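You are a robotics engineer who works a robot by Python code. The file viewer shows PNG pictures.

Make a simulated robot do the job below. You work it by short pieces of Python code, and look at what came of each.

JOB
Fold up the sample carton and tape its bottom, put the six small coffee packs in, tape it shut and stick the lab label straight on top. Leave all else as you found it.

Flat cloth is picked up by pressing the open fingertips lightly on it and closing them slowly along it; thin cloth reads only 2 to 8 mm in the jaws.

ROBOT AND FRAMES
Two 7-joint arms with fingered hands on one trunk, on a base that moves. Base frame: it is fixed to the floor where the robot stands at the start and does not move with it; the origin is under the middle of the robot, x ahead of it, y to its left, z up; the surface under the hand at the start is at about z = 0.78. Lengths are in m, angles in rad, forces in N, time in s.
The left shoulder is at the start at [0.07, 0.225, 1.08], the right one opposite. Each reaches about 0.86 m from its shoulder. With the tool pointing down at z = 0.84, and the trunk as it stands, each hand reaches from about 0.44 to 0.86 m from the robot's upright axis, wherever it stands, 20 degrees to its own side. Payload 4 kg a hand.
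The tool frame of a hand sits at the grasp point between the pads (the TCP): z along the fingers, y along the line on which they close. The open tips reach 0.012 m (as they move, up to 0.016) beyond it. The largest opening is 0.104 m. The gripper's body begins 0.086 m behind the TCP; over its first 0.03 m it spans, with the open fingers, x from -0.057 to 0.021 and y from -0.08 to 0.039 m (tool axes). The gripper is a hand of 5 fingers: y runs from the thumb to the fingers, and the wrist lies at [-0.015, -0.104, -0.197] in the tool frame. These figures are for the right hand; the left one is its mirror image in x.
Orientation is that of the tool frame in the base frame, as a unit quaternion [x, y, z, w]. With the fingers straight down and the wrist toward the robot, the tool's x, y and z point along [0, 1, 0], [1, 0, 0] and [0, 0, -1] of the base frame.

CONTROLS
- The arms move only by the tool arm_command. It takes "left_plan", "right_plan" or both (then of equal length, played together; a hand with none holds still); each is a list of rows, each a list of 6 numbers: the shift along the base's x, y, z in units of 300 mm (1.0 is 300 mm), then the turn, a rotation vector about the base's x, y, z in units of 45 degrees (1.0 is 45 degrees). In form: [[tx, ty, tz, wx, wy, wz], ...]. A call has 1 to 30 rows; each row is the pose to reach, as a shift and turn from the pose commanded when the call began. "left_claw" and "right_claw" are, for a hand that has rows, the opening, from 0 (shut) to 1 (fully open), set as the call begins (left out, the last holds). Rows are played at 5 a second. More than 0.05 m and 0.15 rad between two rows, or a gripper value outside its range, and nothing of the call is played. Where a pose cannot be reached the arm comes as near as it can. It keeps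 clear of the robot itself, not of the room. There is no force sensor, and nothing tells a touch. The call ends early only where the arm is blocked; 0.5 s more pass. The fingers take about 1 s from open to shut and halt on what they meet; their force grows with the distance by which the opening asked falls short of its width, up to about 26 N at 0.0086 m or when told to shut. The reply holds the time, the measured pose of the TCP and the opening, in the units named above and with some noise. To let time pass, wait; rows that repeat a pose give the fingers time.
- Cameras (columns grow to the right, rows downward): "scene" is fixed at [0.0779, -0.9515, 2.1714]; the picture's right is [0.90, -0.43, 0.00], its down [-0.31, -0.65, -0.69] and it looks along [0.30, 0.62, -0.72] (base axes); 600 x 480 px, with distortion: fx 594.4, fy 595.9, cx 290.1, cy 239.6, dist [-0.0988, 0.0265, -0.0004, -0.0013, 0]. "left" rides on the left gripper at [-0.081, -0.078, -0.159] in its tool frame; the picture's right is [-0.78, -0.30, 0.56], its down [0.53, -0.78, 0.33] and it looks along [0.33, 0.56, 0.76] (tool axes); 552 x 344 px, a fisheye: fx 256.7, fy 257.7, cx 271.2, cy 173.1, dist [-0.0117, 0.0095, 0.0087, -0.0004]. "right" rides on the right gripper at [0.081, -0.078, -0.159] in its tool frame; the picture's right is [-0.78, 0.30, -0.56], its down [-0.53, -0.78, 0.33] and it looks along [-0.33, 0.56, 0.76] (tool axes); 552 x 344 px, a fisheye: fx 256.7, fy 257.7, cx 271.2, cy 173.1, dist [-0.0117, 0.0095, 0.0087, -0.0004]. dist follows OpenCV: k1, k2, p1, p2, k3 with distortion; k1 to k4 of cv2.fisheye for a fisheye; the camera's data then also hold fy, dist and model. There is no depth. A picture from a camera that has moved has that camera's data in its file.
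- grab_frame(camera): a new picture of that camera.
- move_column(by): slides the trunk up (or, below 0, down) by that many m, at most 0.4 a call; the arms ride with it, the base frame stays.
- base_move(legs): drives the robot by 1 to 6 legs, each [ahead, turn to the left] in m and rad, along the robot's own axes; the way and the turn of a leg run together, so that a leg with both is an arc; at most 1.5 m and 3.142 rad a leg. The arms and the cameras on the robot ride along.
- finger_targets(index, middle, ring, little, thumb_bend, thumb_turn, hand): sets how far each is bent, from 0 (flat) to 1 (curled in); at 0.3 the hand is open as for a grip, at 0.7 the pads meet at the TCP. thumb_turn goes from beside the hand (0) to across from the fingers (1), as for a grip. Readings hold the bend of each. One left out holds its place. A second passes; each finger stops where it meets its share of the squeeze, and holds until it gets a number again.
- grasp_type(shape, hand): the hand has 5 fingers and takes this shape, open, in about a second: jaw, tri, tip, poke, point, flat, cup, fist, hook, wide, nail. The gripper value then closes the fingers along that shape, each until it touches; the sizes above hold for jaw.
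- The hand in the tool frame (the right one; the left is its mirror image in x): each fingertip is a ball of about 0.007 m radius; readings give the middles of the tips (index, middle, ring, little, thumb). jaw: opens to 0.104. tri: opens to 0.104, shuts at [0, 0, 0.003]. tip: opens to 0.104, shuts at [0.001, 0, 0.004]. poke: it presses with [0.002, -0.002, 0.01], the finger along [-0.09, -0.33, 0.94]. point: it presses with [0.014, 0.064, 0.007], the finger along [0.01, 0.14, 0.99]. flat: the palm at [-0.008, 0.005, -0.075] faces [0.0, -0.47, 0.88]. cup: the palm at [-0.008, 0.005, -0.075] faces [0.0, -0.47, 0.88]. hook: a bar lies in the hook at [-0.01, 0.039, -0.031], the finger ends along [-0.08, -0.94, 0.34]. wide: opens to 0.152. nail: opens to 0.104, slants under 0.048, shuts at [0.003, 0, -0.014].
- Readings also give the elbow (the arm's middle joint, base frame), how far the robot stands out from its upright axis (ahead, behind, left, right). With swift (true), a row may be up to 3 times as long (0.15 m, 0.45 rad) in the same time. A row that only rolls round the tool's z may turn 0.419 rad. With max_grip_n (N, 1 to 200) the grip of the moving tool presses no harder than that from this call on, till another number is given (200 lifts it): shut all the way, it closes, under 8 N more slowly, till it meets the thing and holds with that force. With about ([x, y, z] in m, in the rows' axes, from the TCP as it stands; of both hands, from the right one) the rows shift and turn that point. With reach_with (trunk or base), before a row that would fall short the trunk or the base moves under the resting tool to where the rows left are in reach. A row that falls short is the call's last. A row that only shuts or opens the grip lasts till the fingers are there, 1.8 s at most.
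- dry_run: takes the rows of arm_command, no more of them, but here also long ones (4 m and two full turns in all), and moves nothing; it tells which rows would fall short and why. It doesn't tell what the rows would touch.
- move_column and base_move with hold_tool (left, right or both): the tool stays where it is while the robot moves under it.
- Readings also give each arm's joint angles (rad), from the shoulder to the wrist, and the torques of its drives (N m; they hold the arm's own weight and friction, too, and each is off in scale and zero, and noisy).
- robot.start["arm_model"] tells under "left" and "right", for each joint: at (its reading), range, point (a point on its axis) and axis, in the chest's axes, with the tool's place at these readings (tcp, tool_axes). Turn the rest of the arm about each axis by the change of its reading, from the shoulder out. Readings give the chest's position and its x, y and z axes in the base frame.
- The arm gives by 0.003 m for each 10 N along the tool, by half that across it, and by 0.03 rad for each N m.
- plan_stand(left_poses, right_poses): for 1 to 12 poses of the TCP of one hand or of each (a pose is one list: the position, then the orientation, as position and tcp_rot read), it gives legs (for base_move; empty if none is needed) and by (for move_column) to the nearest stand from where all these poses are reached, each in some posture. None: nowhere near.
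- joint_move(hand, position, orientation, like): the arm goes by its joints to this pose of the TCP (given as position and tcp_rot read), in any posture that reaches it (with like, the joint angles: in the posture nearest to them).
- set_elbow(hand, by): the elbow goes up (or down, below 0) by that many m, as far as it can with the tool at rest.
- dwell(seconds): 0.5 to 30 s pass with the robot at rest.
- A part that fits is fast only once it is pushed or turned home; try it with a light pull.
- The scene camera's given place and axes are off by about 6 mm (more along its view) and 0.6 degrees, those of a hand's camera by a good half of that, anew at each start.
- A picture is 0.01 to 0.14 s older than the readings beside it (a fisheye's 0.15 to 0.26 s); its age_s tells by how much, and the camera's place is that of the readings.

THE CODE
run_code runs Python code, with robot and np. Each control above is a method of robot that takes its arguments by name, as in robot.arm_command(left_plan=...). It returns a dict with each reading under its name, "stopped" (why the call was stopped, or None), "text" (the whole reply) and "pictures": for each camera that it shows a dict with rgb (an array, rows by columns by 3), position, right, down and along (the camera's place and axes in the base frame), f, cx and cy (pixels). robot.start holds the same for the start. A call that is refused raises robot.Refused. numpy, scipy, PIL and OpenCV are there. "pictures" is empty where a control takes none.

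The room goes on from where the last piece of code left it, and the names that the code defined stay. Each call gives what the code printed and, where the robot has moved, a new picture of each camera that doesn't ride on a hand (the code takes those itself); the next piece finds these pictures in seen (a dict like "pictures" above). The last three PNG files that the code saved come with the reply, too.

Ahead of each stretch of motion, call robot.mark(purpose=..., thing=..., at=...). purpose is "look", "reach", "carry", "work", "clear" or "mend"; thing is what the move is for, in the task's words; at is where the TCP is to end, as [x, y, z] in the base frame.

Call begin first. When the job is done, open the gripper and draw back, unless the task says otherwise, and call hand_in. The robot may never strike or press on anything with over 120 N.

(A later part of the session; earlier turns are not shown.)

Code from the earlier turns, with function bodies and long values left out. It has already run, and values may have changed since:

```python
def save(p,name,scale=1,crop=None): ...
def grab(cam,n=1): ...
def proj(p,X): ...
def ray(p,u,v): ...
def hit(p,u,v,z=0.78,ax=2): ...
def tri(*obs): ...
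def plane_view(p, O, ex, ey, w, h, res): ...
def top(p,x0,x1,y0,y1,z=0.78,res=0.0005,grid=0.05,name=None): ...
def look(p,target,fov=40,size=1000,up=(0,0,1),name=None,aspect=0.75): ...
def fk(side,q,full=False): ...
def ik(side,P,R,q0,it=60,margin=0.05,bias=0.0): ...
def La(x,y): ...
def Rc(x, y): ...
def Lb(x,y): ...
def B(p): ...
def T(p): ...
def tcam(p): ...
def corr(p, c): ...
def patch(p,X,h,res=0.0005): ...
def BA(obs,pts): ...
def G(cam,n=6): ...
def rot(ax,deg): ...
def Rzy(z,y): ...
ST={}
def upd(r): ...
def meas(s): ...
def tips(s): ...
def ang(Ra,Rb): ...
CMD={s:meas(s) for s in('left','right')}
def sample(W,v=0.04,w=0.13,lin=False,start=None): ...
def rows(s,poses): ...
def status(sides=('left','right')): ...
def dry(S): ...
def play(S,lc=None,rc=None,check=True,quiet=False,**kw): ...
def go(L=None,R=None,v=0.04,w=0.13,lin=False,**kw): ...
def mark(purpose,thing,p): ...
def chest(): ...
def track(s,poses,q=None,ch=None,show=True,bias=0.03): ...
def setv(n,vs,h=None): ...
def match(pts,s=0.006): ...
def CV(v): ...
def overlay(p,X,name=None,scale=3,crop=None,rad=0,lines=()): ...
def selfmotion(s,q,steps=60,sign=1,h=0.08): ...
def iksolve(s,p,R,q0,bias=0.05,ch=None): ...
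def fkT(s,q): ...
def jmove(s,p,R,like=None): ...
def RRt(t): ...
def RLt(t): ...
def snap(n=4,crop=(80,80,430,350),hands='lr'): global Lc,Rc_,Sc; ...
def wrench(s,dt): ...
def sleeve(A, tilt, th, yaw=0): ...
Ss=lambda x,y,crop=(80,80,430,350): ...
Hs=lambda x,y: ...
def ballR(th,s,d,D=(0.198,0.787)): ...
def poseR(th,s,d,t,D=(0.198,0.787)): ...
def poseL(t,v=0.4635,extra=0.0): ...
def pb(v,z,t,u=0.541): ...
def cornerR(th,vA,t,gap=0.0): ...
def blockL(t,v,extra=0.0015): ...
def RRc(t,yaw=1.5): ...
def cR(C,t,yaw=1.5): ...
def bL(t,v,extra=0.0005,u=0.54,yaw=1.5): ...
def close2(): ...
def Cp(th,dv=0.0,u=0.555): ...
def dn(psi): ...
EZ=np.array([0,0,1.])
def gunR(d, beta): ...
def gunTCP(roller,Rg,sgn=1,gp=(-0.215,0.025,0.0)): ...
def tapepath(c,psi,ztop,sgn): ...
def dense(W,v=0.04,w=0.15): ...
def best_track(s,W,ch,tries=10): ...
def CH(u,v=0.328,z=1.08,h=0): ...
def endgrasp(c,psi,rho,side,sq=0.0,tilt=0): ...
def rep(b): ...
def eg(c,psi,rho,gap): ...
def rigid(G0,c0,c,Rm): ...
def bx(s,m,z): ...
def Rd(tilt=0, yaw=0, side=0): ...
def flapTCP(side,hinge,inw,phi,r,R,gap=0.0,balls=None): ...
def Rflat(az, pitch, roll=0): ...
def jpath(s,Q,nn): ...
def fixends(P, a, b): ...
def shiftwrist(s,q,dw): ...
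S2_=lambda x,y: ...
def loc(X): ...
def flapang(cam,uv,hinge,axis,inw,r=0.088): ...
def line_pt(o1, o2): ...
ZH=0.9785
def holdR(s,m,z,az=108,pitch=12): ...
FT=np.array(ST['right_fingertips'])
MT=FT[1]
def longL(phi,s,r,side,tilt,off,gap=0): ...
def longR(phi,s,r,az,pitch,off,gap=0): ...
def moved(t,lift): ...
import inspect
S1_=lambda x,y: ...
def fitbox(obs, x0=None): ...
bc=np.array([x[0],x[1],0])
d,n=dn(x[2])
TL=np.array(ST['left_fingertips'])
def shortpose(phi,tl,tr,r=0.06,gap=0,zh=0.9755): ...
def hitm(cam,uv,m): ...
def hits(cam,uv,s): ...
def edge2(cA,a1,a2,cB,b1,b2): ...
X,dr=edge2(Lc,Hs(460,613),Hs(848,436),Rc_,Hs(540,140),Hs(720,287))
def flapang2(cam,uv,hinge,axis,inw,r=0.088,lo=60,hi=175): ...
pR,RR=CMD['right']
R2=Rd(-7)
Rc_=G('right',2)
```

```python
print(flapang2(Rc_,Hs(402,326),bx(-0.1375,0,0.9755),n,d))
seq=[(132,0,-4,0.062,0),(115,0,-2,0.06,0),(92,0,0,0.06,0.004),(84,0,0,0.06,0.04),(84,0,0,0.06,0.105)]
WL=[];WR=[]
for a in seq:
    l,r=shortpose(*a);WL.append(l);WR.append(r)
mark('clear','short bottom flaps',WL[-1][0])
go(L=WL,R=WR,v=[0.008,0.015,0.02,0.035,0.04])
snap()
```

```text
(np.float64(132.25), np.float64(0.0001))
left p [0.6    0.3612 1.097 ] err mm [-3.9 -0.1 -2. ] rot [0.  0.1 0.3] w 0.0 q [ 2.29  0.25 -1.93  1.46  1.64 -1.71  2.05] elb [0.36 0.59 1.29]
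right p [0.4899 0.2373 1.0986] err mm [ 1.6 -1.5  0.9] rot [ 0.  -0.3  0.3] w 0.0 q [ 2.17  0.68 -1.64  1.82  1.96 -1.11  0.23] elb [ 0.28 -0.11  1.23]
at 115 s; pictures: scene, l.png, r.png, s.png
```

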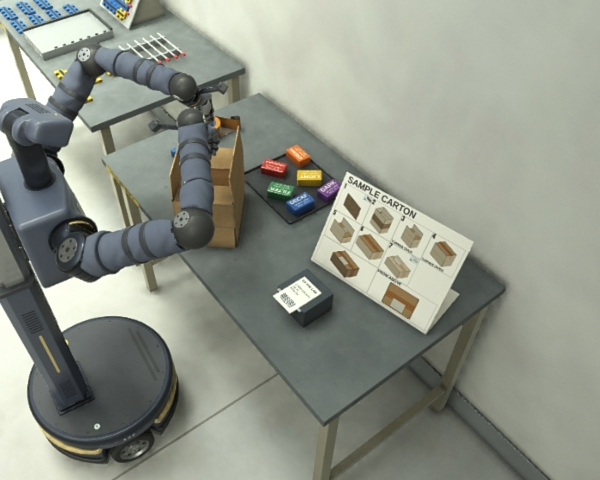

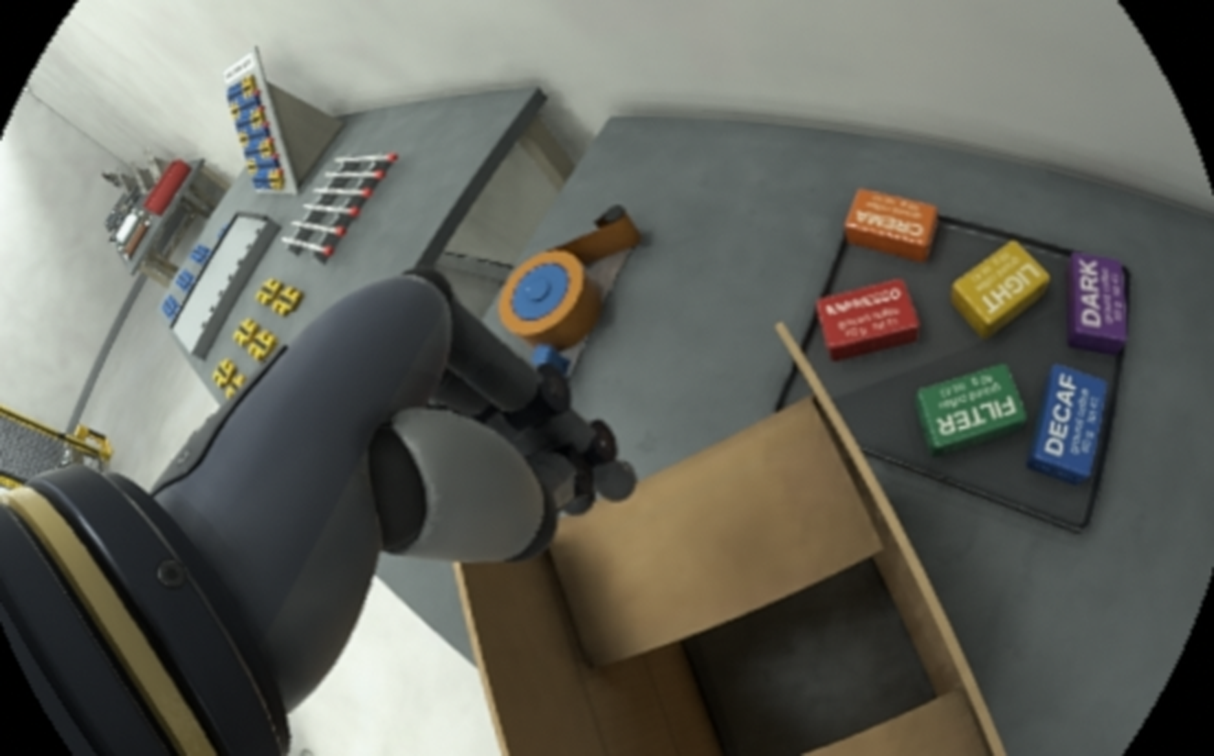

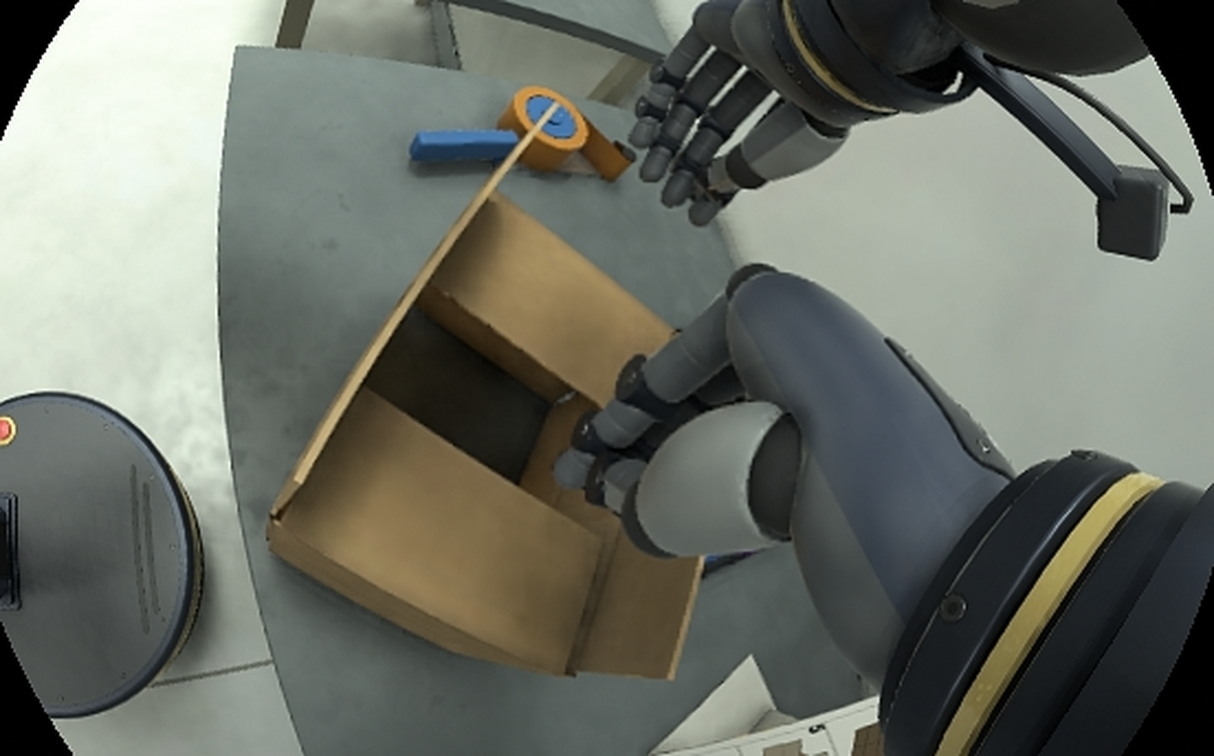

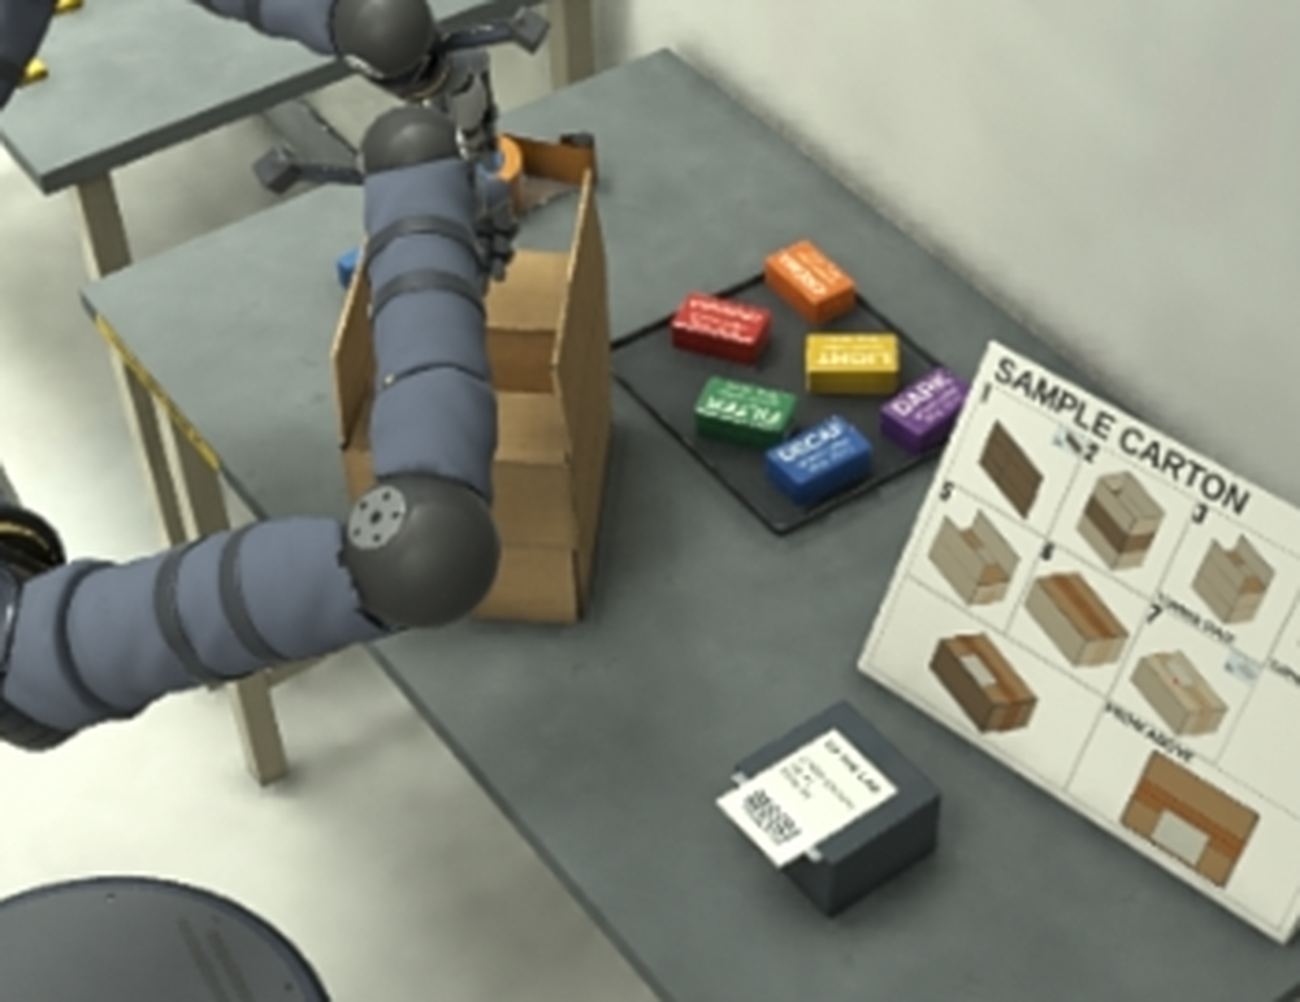

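```python
x=fitbox([(Lc,Hs(816,399),(0.1315,-0.088,0.977)),(Rc_,Hs(277,519),(-0.1315,0.090,0.977)),(Rc_,Hs(571,673),(-0.1315,-0.090,0.977)),(Rc_,Hs(494,194),(0.1315,0.088,0.977)),
 (Sc,S1_(345,448),(-0.1315,0.090,0.978)),(Sc,S1_(568,458),(-0.1315,-0.090,0.978))])
for nm,o in {'short near tip right':((Lc,*Hs(962,689)),(Rc_,*Hs(602,537))),'flap top far right':((Lc,*Hs(780,325)),(Sc,*S1_(589,172))),'flap top near right':((Rc_,*Hs(673,678)),(Sc,*S1_(556,370))),'flap top near left':((Rc_,*Hs(297,478)),(Sc,*S1_(335,345))),'flap top far left':((Rc_,*Hs(557,104)),(Lc,*Hs(457,563)))}.items():
    X,e=tri(*o);print(nm,loc(X),e)
X,dr=edge2(Lc,Hs(593,667),Hs(880,550),Rc_,Hs(445,295),Hs(575,392));print('far tip edge',loc(X),dr@np.array([d,n,EZ]).T)
X,dr=edge2(Lc,Hs(805,755),Hs(962,689),Rc_,Hs(370,390),Hs(602,537));print('near tip edge',loc(X),dr@np.array([d,n,EZ]).T)
print(ZH,FT,MT)
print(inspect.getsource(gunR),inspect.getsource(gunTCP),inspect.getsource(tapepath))
```

```text
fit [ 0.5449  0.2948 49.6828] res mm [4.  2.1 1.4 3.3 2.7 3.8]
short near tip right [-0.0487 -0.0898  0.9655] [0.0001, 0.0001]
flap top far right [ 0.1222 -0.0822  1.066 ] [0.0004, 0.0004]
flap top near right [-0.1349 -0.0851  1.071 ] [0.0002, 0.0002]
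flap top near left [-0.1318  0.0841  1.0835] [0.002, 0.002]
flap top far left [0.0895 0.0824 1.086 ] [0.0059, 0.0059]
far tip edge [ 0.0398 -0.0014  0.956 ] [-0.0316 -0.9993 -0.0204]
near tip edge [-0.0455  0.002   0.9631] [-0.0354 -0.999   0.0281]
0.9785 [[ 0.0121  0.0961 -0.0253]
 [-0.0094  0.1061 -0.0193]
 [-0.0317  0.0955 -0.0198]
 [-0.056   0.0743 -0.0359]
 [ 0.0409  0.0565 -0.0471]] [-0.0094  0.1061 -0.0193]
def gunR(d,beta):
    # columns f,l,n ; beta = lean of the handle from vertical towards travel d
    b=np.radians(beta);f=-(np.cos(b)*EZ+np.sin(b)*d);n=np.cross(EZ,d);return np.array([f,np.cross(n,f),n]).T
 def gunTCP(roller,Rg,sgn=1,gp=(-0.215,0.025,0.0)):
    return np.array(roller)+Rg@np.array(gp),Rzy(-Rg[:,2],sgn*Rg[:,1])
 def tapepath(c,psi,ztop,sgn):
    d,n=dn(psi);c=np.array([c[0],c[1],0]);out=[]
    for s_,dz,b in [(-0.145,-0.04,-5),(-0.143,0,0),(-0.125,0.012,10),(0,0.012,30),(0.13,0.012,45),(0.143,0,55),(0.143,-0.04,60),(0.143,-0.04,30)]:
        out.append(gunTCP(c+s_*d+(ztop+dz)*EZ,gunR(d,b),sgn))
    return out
at 115 s; pictures: none, as the robot has not moved
```

```python
bc=np.array([0.5447,0.2955,0]);d,n=dn(49.5);AZ=103
A_R=(bx(-0.085,-0.235,1.085),Rflat(AZ,24))
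A_R0=(bx(-0.085,-0.12,1.115),Rflat(AZ-28,26))
A_L0=(bx(0.05,0.09,1.115),Rd(0,0,-20))
A_L=longL(0,0.02,0.055,-35,0,0,0.03)
A_Lh=(A_L[0]+0.05*EZ,A_L[1])
print(loc(A_L[0]),loc(longR(0,0.02,0.055,AZ,12,0,0.02)[0]))
S=sample({'left':[A_L0,A_Lh],'right':[A_R0,A_R]},0.04,0.13);print(len(S['left']),dry(S))
WL=[A_L0,A_Lh,A_L];WR=[A_R0,A_R,longR(0,0.02,0.055,AZ,12,0,0.02)]
for ph,sd in [(8,-35),(30,-30),(60,-22),(90,-15)]:
    WL.append(longL(ph,0.02,0.052,sd,0,0));WR.append(longR(ph,0.02,0.055,AZ,12,0))
WL.append(WL[-1]);WR.append(holdR(0.055,0.012,0.980,AZ,12))
S=sample({'left':WL,'right':WR},0.04,0.13);print(len(S['left']),dry(S))
track('left',S['left']);track('right',S['right']);
```

```text
[0.02   0.135  1.0335] [-0.045  -0.1943  0.9855]
8 right hand would fall short: row 7, 8 (row 7: the arm is stretched; short by 0.009 m and 0.035 rad; no clear posture reaches the last pose from here; it does with the base 0.1 m ahead and 0.0 to the left; it does with the tool turned by [0.209, -0.471, -0.035] rad about the base axes; with reach_with the robot looks for a place from which the rows are in reach)
left fingertips at the last pose, as now bent (base frame): [[0.369, 0.475, 1.085], [0.359, 0.485, 1.074], [0.347, 0.495, 1.068], [0.331, 0.506, 1.069], [0.367, 0.492, 1.086]]
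right fingertips at the last pose, as now bent (base frame): [[0.637, 0.207, 1.081], [0.648, 0.22, 1.08], [0.664, 0.225, 1.084], [0.677, 0.231, 1.097], [0.643, 0.214, 1.085]]
16 right hand would fall short: row 7, 8, 9, 10, 11 (row 7: the arm is stretched; short by 0.026 m and 0.122 rad; another posture of the arm reaches the last pose; with reach_with the robot looks for a place from which the rows are in reach)
left fingertips at the last pose, as now bent (base frame): [[0.454, 0.428, 0.993], [0.441, 0.439, 0.987], [0.429, 0.45, 0.986], [0.414, 0.46, 0.994], [0.453, 0.444, 0.997]]
right fingertips at the last pose, as now bent (base frame): [[0.52, 0.358, 0.935], [0.531, 0.371, 0.935], [0.547, 0.375, 0.939], [0.562, 0.379, 0.952], [0.527, 0.365, 0.939]]
left 0 [ 2.33  0.34 -1.86  1.63  1.63 -1.73  2.15] 0.0 0.0 [0.35 0.62 1.29]
left 2 [ 2.37  0.49 -1.77  1.91  1.62 -1.76  2.34] 0.0 0.0 [0.34 0.66 1.29]
left 4 [ 2.41  0.57 -1.72  2.13  1.6  -1.74  2.54] 0.0 0.0 [0.32 0.69 1.29]
left 6 [ 2.39  0.62 -1.69  2.33  1.53 -1.72  2.76] 0.0 0.0 [0.32 0.7  1.28]
left 9 [ 2.23  0.61 -1.7   2.45  1.37 -1.75  2.91] 0.0 0.0 [0.35 0.7  1.25]
left 11 [ 2.16  0.51 -1.72  2.26  1.32 -1.74  2.82] 0.0 0.0 [0.37 0.67 1.24]
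left 13 [ 2.09  0.34 -1.77  1.97  1.41 -1.75  2.59] 0.0 0.0 [0.4  0.61 1.23]
left 15 [ 2.07  0.32 -1.78  1.92  1.43 -1.76  2.55] 0.0 0.0 [0.4  0.61 1.23]
 worst 0.0 0.0
right 0 [ 2.05  0.69 -1.53  1.68  2.01 -1.21 -0.02] 0.0 0.0 [ 0.29 -0.12  1.2 ]
right 2 [ 1.88  0.63 -1.34  1.34  2.08 -1.44 -0.5 ] 0.0 0.0 [ 0.32 -0.1   1.17]
right 4 [ 1.82  0.44 -1.22  0.81  2.07 -1.73 -0.99] 0.0 0.0 [ 0.35 -0.05  1.16]
right 6 [ 1.88  0.19 -1.45  0.15  2.19 -1.95 -1.58] 0.018 0.06 [0.38 0.03 1.18]
right 9 [ 1.66  0.15 -1.04  0.15  1.94 -1.91 -1.67] 0.009 0.03 [0.39 0.04 1.12]
right 11 [ 1.48  0.3  -0.91  0.66  1.96 -1.81 -1.37] 0.0 0.0 [ 0.38 -0.01  1.06]
right 13 [ 1.33  0.4  -0.89  1.    1.97 -1.68 -1.24] 0.0 0.0 [ 0.36 -0.04  1.02]
right 15 [ 1.28  0.35 -0.91  1.13  1.94 -1.57 -1.12] 0.0 0.0 [ 0.37 -0.03  1.  ]
 worst 0.0219 0.071
at 115 s; pictures: scene
```

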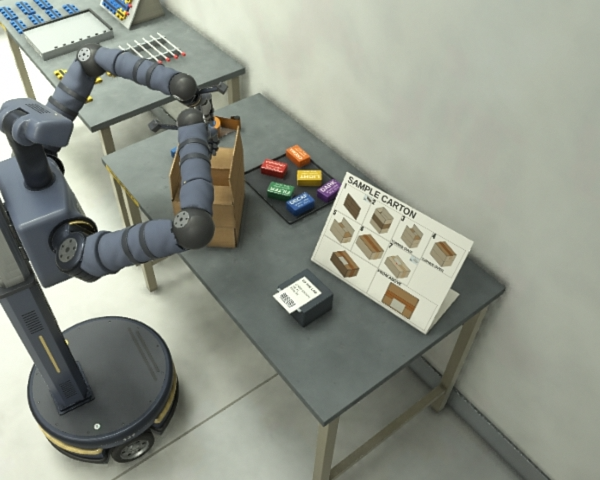

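```python
def RL_(side,yaw): return rot(d,side)@rot('z',yaw)@Rzy(-EZ,d)
def longL(phi,s,r,side,yaw=-20,gap=0): return flapTCP('left',bx(s,0.090,ZH),-n,phi,r,RL_(side,yaw),gap,TL)
s0=0.0
A_R0=(bx(-0.105,-0.10,1.11),Rflat(65,26))
A_R=(bx(-0.115,-0.195,1.06),Rflat(82,20))
A_L0=(bx(0.04,0.09,1.115),RL_(-20,-12))
A_L=longL(0,s0,0.055,-33,-20,0.025)
A_Lh=(A_L[0]+0.04*EZ+0.005*n,A_L[1])
WL=[A_L0,A_Lh,A_L];WR=[A_R0,A_R,longR(0,s0,0.055,86,12,0,0.02)]
for ph,sd,az in [(8,-33,88),(30,-30,90),(60,-22,93),(90,-15,96)]:
    WL.append(longL(ph,s0,0.052,sd));WR.append(longR(ph,s0,0.055,az,12,0))
WL.append(WL[-1]);WR.append(holdR(0.045,0.012,0.980,100,12))
for l,r in zip(WL,WR): print(loc(l[0]),loc(r[0]),loc(r[0]+r[1]@MT),loc(r[0]+r[1]@[0,-0.085,-0.012]))
S=sample({'left':WL,'right':WR},0.04,0.13);print(len(S['left']),dry(S))
track('left',S['left']);track('right',S['right']);
```

```text
[0.04  0.09  1.115] [-0.105 -0.1    1.11 ] [-0.001  -0.0809  1.1332] [-0.1873 -0.1228  1.1189]
[0.     0.1339 1.0735] [-0.115 -0.195  1.06 ] [-0.0237 -0.148   1.0941] [-0.1874 -0.2411  1.0599]
[0.     0.1289 1.0335] [-0.0832 -0.179   0.9855] [ 0.     -0.1291  1.0335] [-0.1516 -0.2295  0.9735]
[0.     0.0963 1.0319] [-0.0814 -0.1527  0.9875] [-0.     -0.1     1.0354] [-0.148  -0.2056  0.9754]
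[0.     0.0753 1.03  ] [-0.0795 -0.1309  0.9856] [-0.     -0.0753  1.0335] [-0.1442 -0.1861  0.9735]
[-0.      0.0507  1.0145] [-0.0765 -0.1069  0.9665] [ 0.     -0.0473  1.0145] [-0.1382 -0.1655  0.9545]
[0.     0.038  0.9928] [-0.0733 -0.0986  0.9415] [-0.     -0.035   0.9895] [-0.1318 -0.1602  0.9294]
[0.     0.038  0.9928] [-0.0237 -0.0565  0.939 ] [0.045 0.012 0.987] [-0.0778 -0.1221  0.927 ]
13 left hand would fall short: row 7 (row 7: joint 4 at its end (1 is at the shoulder); short by 0.009 m and 0.0 rad; another posture of the arm reaches the last pose; with reach_with the robot looks for a place from which the rows are in reach)
left fingertips at the last pose, as now bent (base frame): [[0.442, 0.409, 0.992], [0.434, 0.424, 0.987], [0.426, 0.439, 0.986], [0.415, 0.452, 0.994], [0.447, 0.425, 0.997]]
right fingertips at the last pose, as now bent (base frame): [[0.51, 0.348, 0.935], [0.522, 0.361, 0.935], [0.538, 0.364, 0.939], [0.553, 0.367, 0.952], [0.517, 0.354, 0.939]]
left 0 [ 2.34  0.38 -1.85  1.7   1.61 -1.71  2.13] 0.0 0.0 [0.35 0.63 1.3 ]
left 2 [ 2.38  0.56 -1.71  2.08  1.53 -1.7   2.27] 0.0 0.0 [0.33 0.69 1.29]
left 3 [ 2.37  0.6  -1.66  2.24  1.48 -1.7   2.39] 0.0 0.0 [0.33 0.7  1.28]
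left 5 [ 2.29  0.6  -1.64  2.4   1.35 -1.71  2.55] 0.015 0.05 [0.34 0.7  1.27]
left 7 [ 2.18  0.55 -1.67  2.4   1.24 -1.73  2.6 ] 0.02 0.07 [0.37 0.68 1.25]
left 9 [ 2.08  0.45 -1.7   2.21  1.19 -1.7   2.46] 0.0 0.0 [0.39 0.65 1.23]
left 10 [ 2.04  0.38 -1.73  2.09  1.23 -1.69  2.36] 0.0 0.0 [0.4  0.62 1.22]
left 12 [ 2.03  0.37 -1.73  2.05  1.25 -1.7   2.33] 0.0 0.0 [0.4  0.62 1.22]
 worst 0.0205 0.071
right 0 [ 2.06  0.72 -1.53  1.72  2.   -1.21  0.01] 0.0 0.0 [ 0.28 -0.12  1.2 ]
right 2 [ 1.89  0.72 -1.36  1.44  2.06 -1.39 -0.41] 0.0 0.0 [ 0.3  -0.13  1.17]
right 3 [ 1.8   0.7  -1.28  1.26  2.08 -1.48 -0.65] 0.0 0.0 [ 0.31 -0.12  1.15]
right 5 [ 1.64  0.61 -1.15  0.97  2.09 -1.61 -1.03] 0.0 0.0 [ 0.33 -0.1   1.11]
right 7 [ 1.44  0.58 -1.04  1.02  2.09 -1.52 -1.12] 0.0 0.0 [ 0.34 -0.09  1.05]
right 9 [ 1.34  0.61 -0.98  1.28  2.06 -1.48 -1.03] 0.0 0.0 [ 0.33 -0.1   1.03]
right 10 [ 1.29  0.6  -0.99  1.29  2.06 -1.48 -1.08] 0.0 0.0 [ 0.33 -0.1   1.01]
right 12 [ 1.3   0.45 -1.02  1.25  2.02 -1.46 -1.07] 0.0 0.0 [ 0.36 -0.06  1.01]
 worst 0.0 0.0
at 115 s; pictures: scene
```

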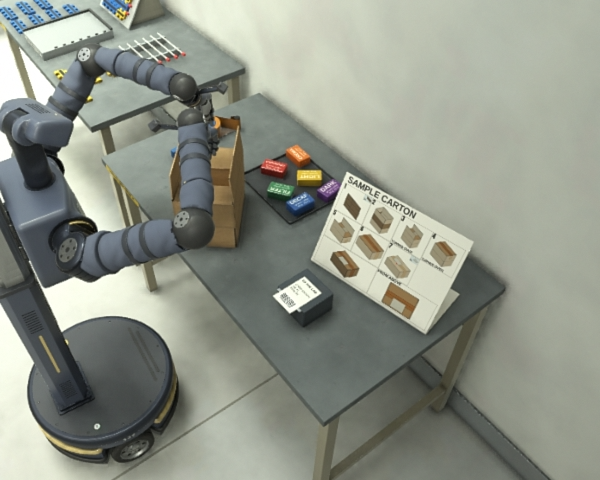

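```python
def RL_(side,yaw,tilt=-14): return rot(d,side)@rot(n,-tilt)@rot('z',yaw)@Rzy(-EZ,d)
A_L0=(bx(0.04,0.09,1.112),RL_(-18,-10,-8))
A_L=longL(0,s0,0.055,-30,-18,0.022)
A_Lh=(A_L[0]+0.035*EZ+0.005*n,A_L[1])
WL=[A_L0,A_Lh,A_L];WR=[A_R0,A_R,longR(0,s0,0.055,86,12,0,0.02)]
for ph,sd,az in [(8,-30,88),(30,-28,90),(60,-22,93),(90,-15,96)]:
    WL.append(longL(ph,s0,0.052,sd,-18));WR.append(longR(ph,s0,0.055,az,12,0))
S=sample({'left':WL,'right':WR},0.04,0.13);t=dry(S);print(t[:200])
if t.startswith('every'):
    A_R=(bx(-0.115,-0.215,1.06),Rflat(82,20))
    mark('reach','long bottom flaps',A_R[0])
    go(L=[A_L0,A_Lh],R=[A_R0,A_R])
    upd(robot.finger_targets(index=0.08,middle=0.08,ring=0.08,little=0.08,thumb_bend=0.15,thumb_turn=1,hand='right'))
    print(ST['right_fingertips'],{k:v for k,v in ST.items() if 'bend' in k})
    snap()
```

```text
every row is in reach
left fingertips at the last pose, as now bent (base frame): [[0.442, 0.409, 0.996], [0.434, 0.423, 0.989], [0.426, 0.437, 0.986], [0.416, 0.453, 0.992], [0.447, 0.425, 0.997]]
ri
left p [0.4443 0.3808 1.0671] err mm [-1.2  0.6 -1.4] rot [0.  0.4 0.4] w 0.0 q [ 2.4   0.79 -1.76  2.41  1.46 -1.38  2.43] elb [0.3  0.75 1.26]
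right p [0.6333 0.0672 1.0595] err mm [-0.2 -1.2 -0.5] rot [-0.1  0.1  0.2] w 0.0 q [ 1.79  0.58 -1.44  0.81  2.28 -1.59 -1.15] elb [ 0.34 -0.09  1.15]
[[0.005, 0.0216, 0.008], [-0.0104, 0.045, 0.0104], [-0.0277, 0.0483, 0.0042], [-0.0423, 0.0451, -0.0137], [0.0008, -0.0697, -0.0014]] {'left_bend': [0.72, 0.72, 0.71, 0.71, 0.77, 1.0], 'right_bend': [0.53, 0.37, 0.38, 0.43, 0.24, 0.96]}
at 118 s; pictures: scene, l.png, r.png, s.png
```

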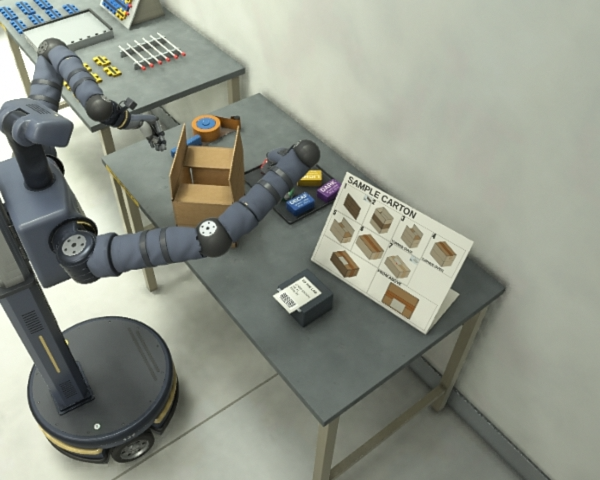

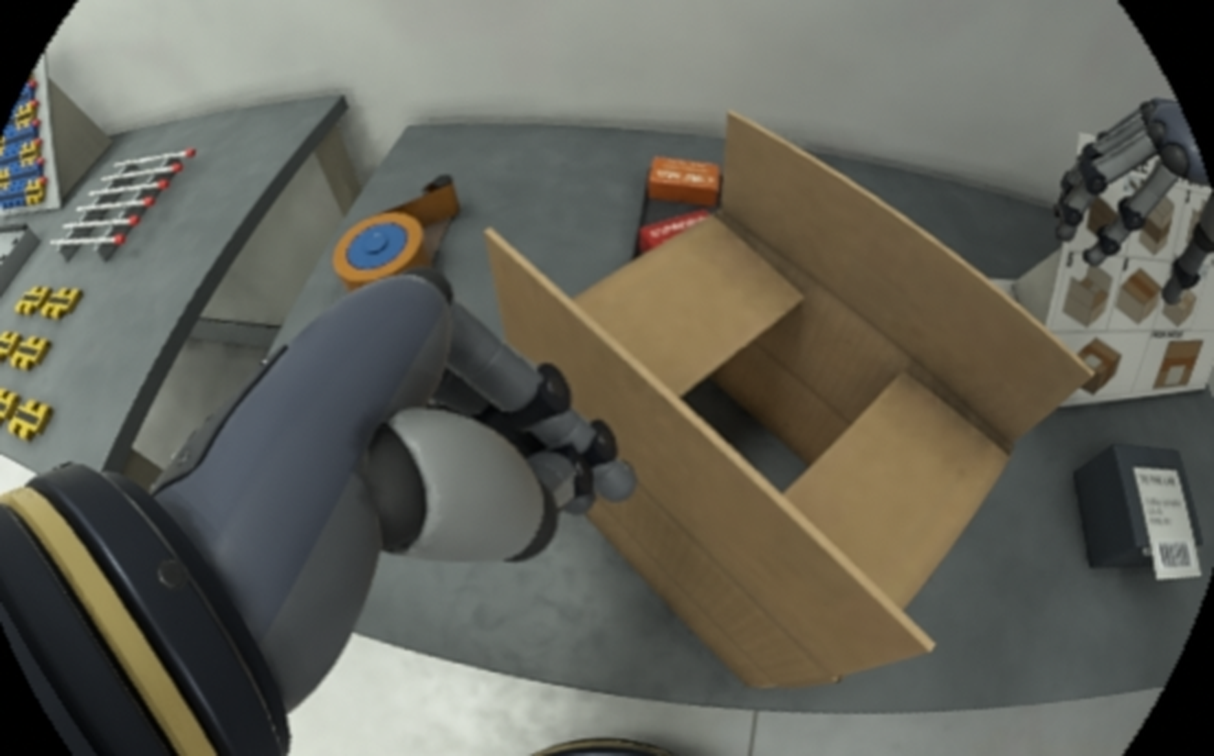

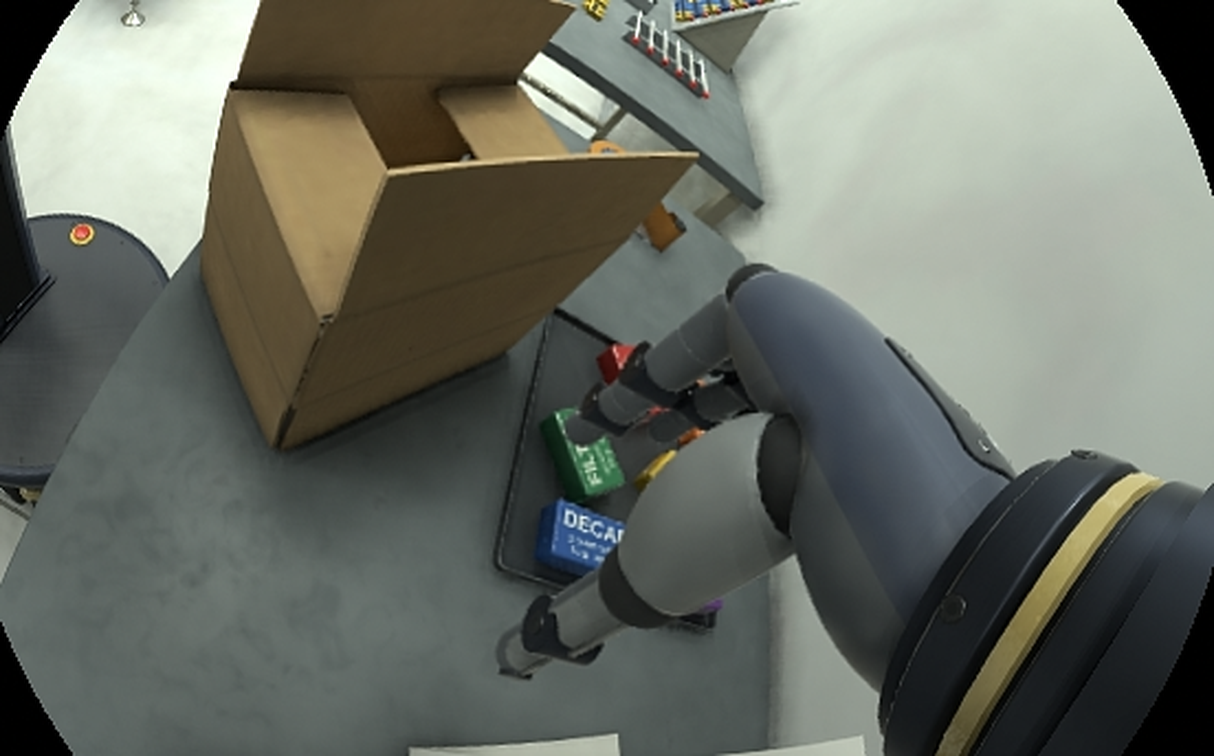

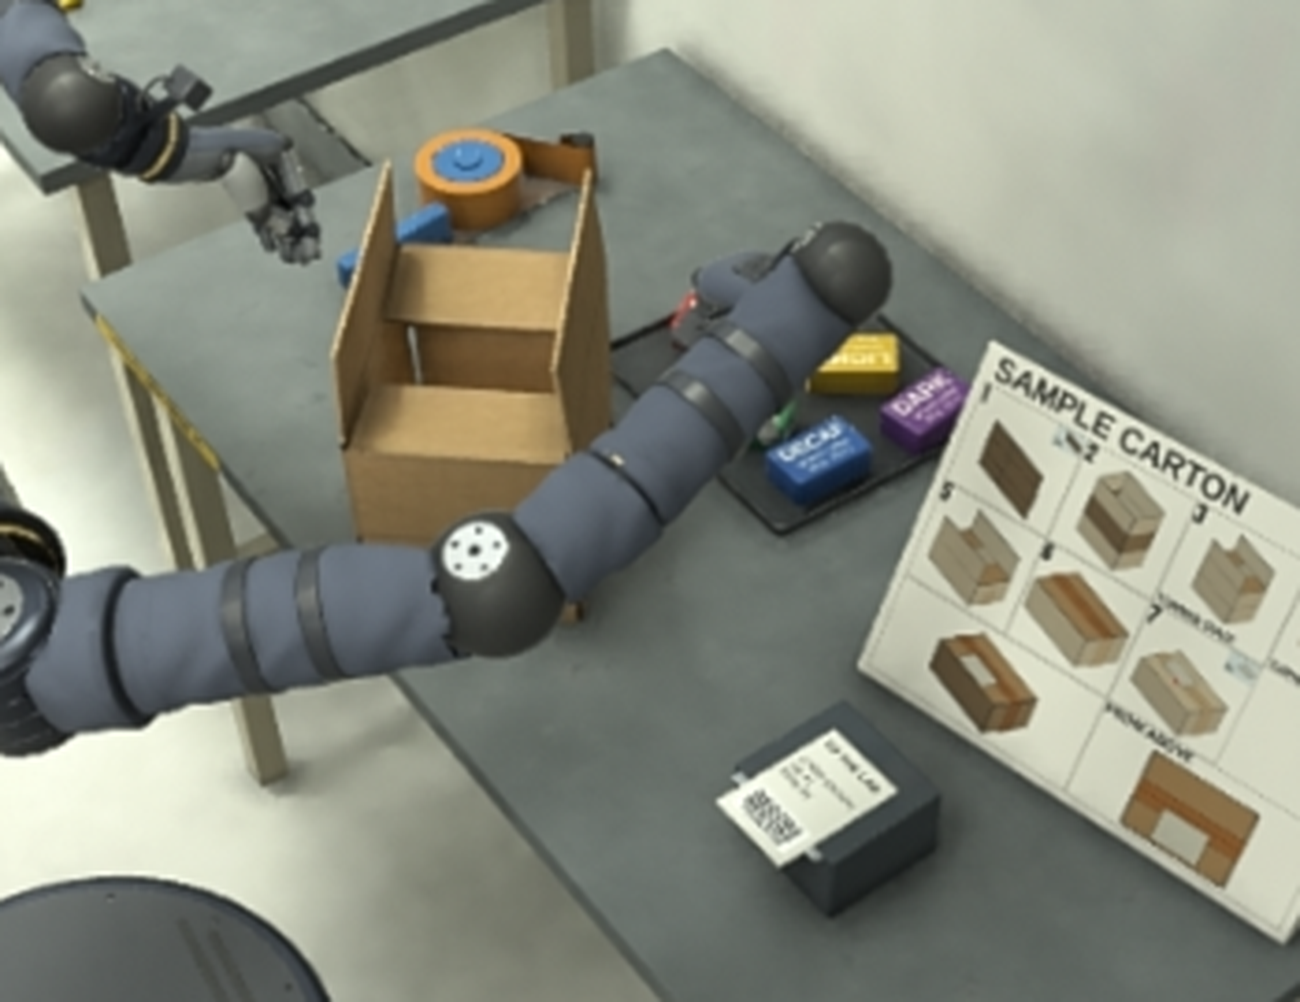

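```python
pr=longR(0,s0,0.055,86,12,0,0.018)
mark('reach','long bottom flaps',pr[0])
go(L=[longL(0,s0,0.055,-30,-18,0.012)],R=[pr],v=0.015)
print(ST['right_fingertips'],{k:v for k,v in ST.items() if 'bend' in k})
print(loc(tips('right')),loc(tips('left')))
snap()
```

```text
left p [0.4555 0.3711 1.0326] err mm [-1.4  0.7 -0.9] rot [0.  0.4 0.4] w 0.0 q [ 2.34  0.74 -1.84  2.43  1.33 -1.34  2.51] elb [0.32 0.74 1.25]
right p [0.6279 0.1181 0.9846] err mm [ 2.7  0.8 -0.9] rot [-0.1 -0.2 -0. ] w 0.0966 q [ 1.61  0.63 -1.4   1.01  2.35 -1.4  -1.22] elb [ 0.33 -0.1   1.09]
[[0.0059, 0.0404, 0.0077], [-0.0109, 0.0963, -0.0089], [-0.0309, 0.0877, -0.0147], [-0.0471, 0.0619, -0.0216], [0.0013, -0.0709, -0.0029]] {'left_bend': [0.72, 0.72, 0.71, 0.71, 0.77, 1.0], 'right_bend': [0.41, 0.08, 0.08, 0.23, 0.1, 0.98]}
[[-0.0514 -0.1494  0.9883]
 [-0.002  -0.1336  1.0197]
 [ 0.0019 -0.1555  1.023 ]
 [-0.0099 -0.1844  1.0226]
 [-0.137  -0.2185  0.9678]] [[-0.0058  0.112   1.0341]
 [ 0.0026  0.1242  1.0235]
 [ 0.0111  0.1368  1.0183]
 [ 0.0207  0.1538  1.0198]
 [ 0.0107  0.1158  1.0342]]
at 120 s; pictures: scene, l.png, r.png, s.png
```

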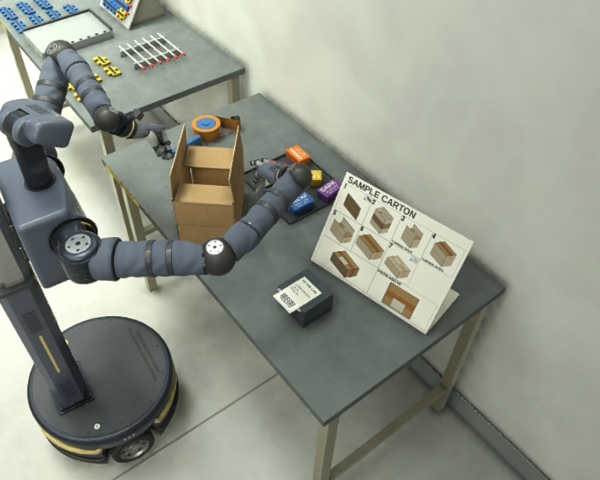

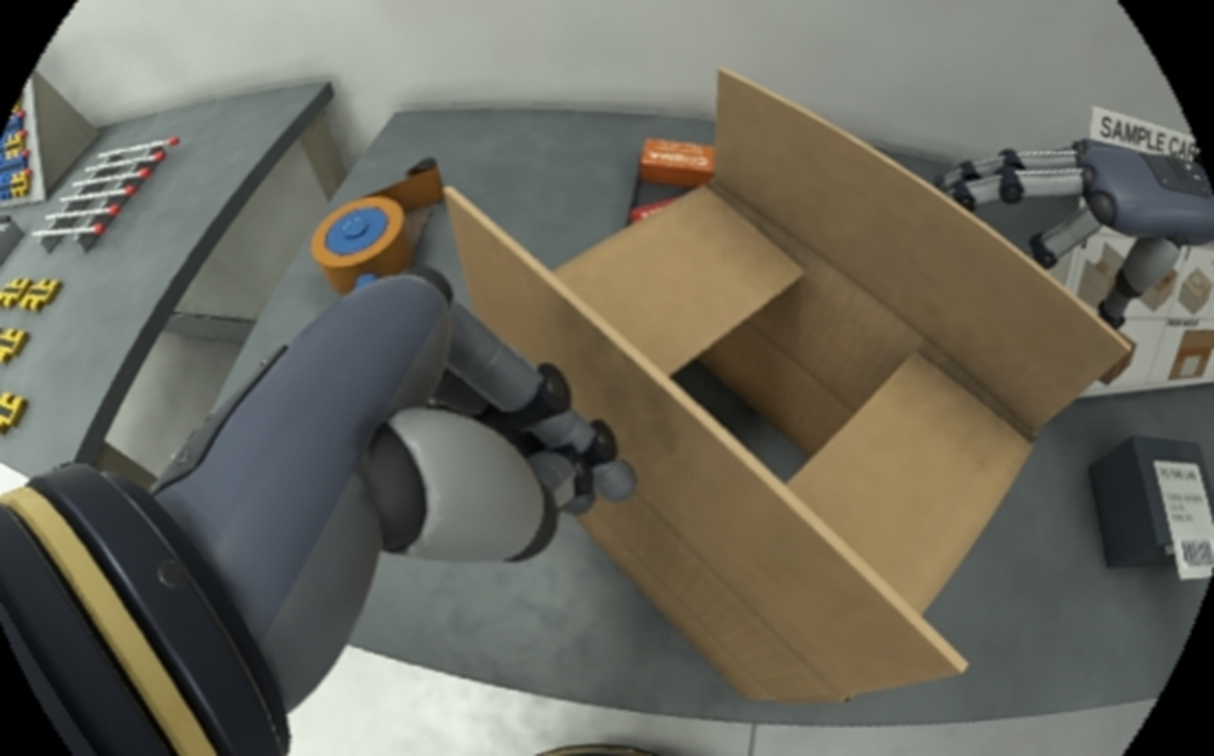

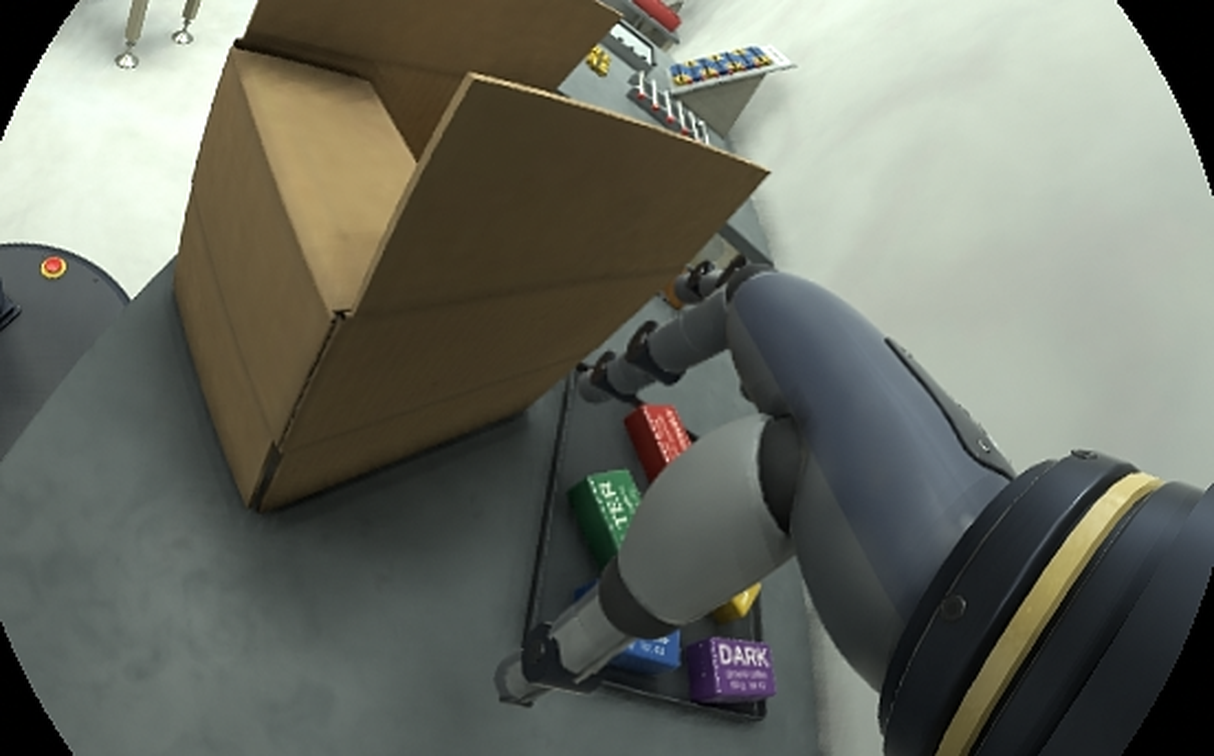

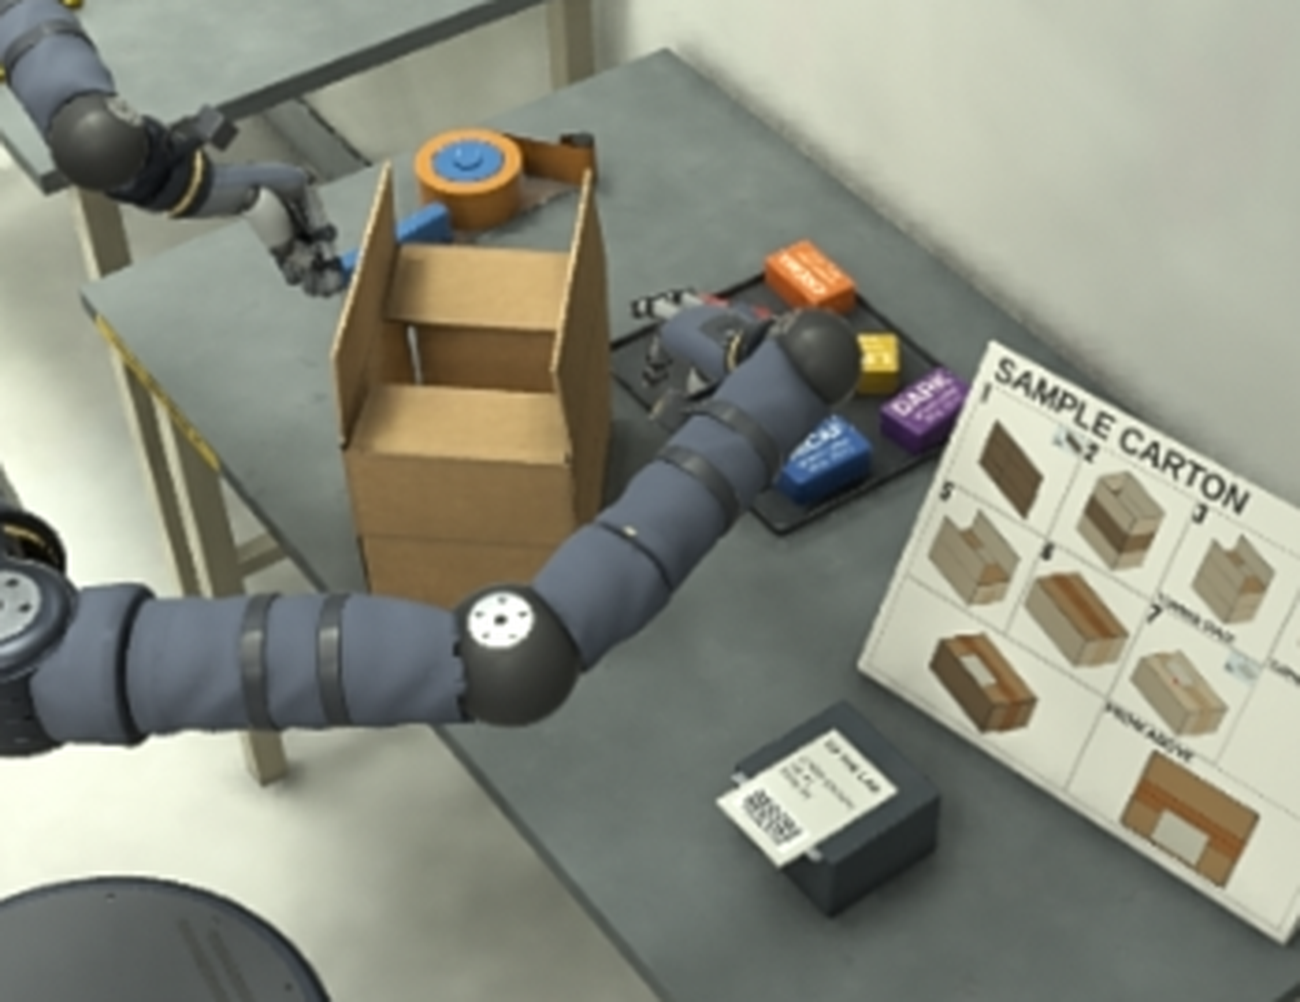

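```python
upd(robot.finger_targets(index=0.06,little=0.08,hand='right'))
print(ST['right_fingertips'],ST['right_bend'])
print(loc(tips('right')))
```

```text
[[0.0078, 0.0608, 0.0019], [-0.0109, 0.0963, -0.0089], [-0.0314, 0.0886, -0.0163], [-0.0491, 0.0669, -0.0271], [0.0008, -0.0726, -0.0043]] [0.28, 0.08, 0.08, 0.14, 0.14, 1.0]
[[-0.0394 -0.1375  1.0005]
 [-0.0033 -0.1339  1.0207]
 [ 0.0013 -0.156   1.0258]
 [-0.0072 -0.1844  1.0302]
 [-0.1395 -0.2207  0.9697]]
at 121 s; pictures: scene
```

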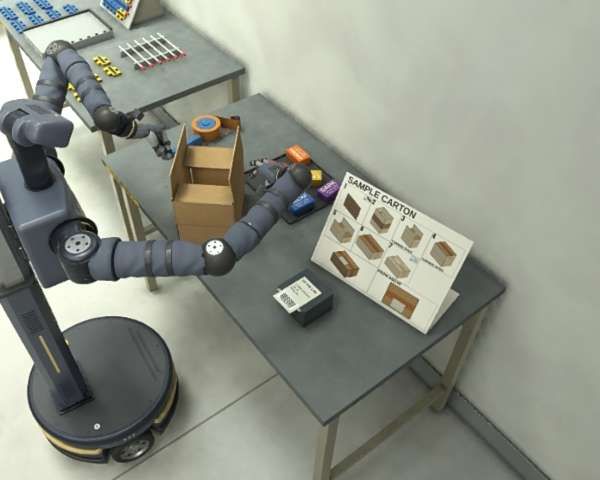

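```python
upd(robot.dwell(seconds=1.5))
print(ST['right_fingertips'],ST['right_bend'])
print(loc(tips('right')))
```

```text
[[0.0091, 0.074, -0.0057], [-0.0109, 0.0963, -0.0089], [-0.0314, 0.0886, -0.0163], [-0.0511, 0.0738, -0.0321], [0.0008, -0.0726, -0.0043]] [0.18, 0.08, 0.08, 0.05, 0.19, 1.0]
[[-0.0317 -0.1301  1.0116]
 [-0.0033 -0.1339  1.0208]
 [ 0.0013 -0.156   1.0259]
 [-0.0018 -0.1829  1.037 ]
 [-0.1395 -0.2207  0.9698]]
at 123 s; pictures: scene
```

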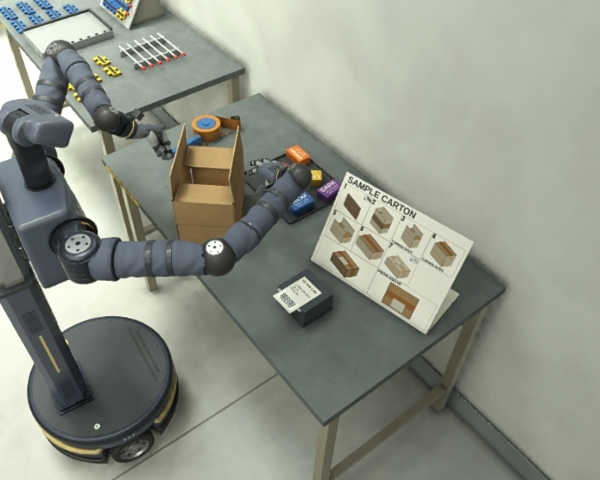

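```python
def updF():
    global FT,MT
    FT=np.array(ST['right_fingertips']);MT=FT[1].copy()
updF()
def longR(phi,s,r,az,pitch,gap=0,roll=0):
    R=Rflat(az,pitch,roll);p,R=flapTCP('right',bx(s,-0.090,ZH),n,phi,r,R,gap,np.vstack([FT[:3],[0.011,0.088,-0.016]])-MT);return p-R@MT,R
tq0={s:np.array(ST[s+'_joint torques']) for s in ('left','right')}
WL=[];WR=[]
for ph,sd,az in [(0,-30,88),(12,-30,90),(25,-29,92),(40,-26,94)]:
    WL.append(longL(ph,s0,0.054,sd,-18));WR.append(longR(ph,s0+0.015,0.060,az,12))
mark('work','long bottom flaps',WR[-1][0])
go(L=WL,R=WR,v=[0.015,0.008,0.008,0.008])
print(ST['right_fingertips'],ST['right_bend'])
print(loc(tips('right')),loc(tips('left')))
snap()
```

```text
left p [0.4929 0.3394 1.0295] err mm [-3.1  2.2  2.2] rot [-0.3  0.1  0.1] w 0.0 q [ 2.27  0.61 -1.85  2.23  1.35 -1.32  2.42] elb [0.35 0.7  1.25]
right p [0.6006 0.1737 0.9983] err mm [ 3.3 -2.  -0.1] rot [ 0.7  0.1 -0.7] w 0.1473 q [ 1.62  0.59 -1.4   1.12  2.39 -1.39 -1.18] elb [ 0.34 -0.09  1.1 ]
[[0.0143, 0.0899, -0.0169], [-0.0109, 0.0963, -0.0089], [-0.0314, 0.0886, -0.0163], [-0.0511, 0.0738, -0.0321], [0.001, -0.0715, -0.0043]] [0.05, 0.08, 0.08, 0.05, 0.23, 1.0]
[[-0.0075 -0.0551  1.0405]
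 [ 0.016  -0.0675  1.0347]
 [ 0.0233 -0.0889  1.0395]
 [ 0.0234 -0.1161  1.0504]
 [-0.1073 -0.169   0.9817]] [[-0.0076  0.0643  1.0323]
 [ 0.0027  0.0757  1.0209]
 [ 0.0113  0.0886  1.0165]
 [ 0.0209  0.1054  1.019 ]
 [ 0.0108  0.0666  1.031 ]]
at 125 s; pictures: scene, l.png, r.png, s.png
```

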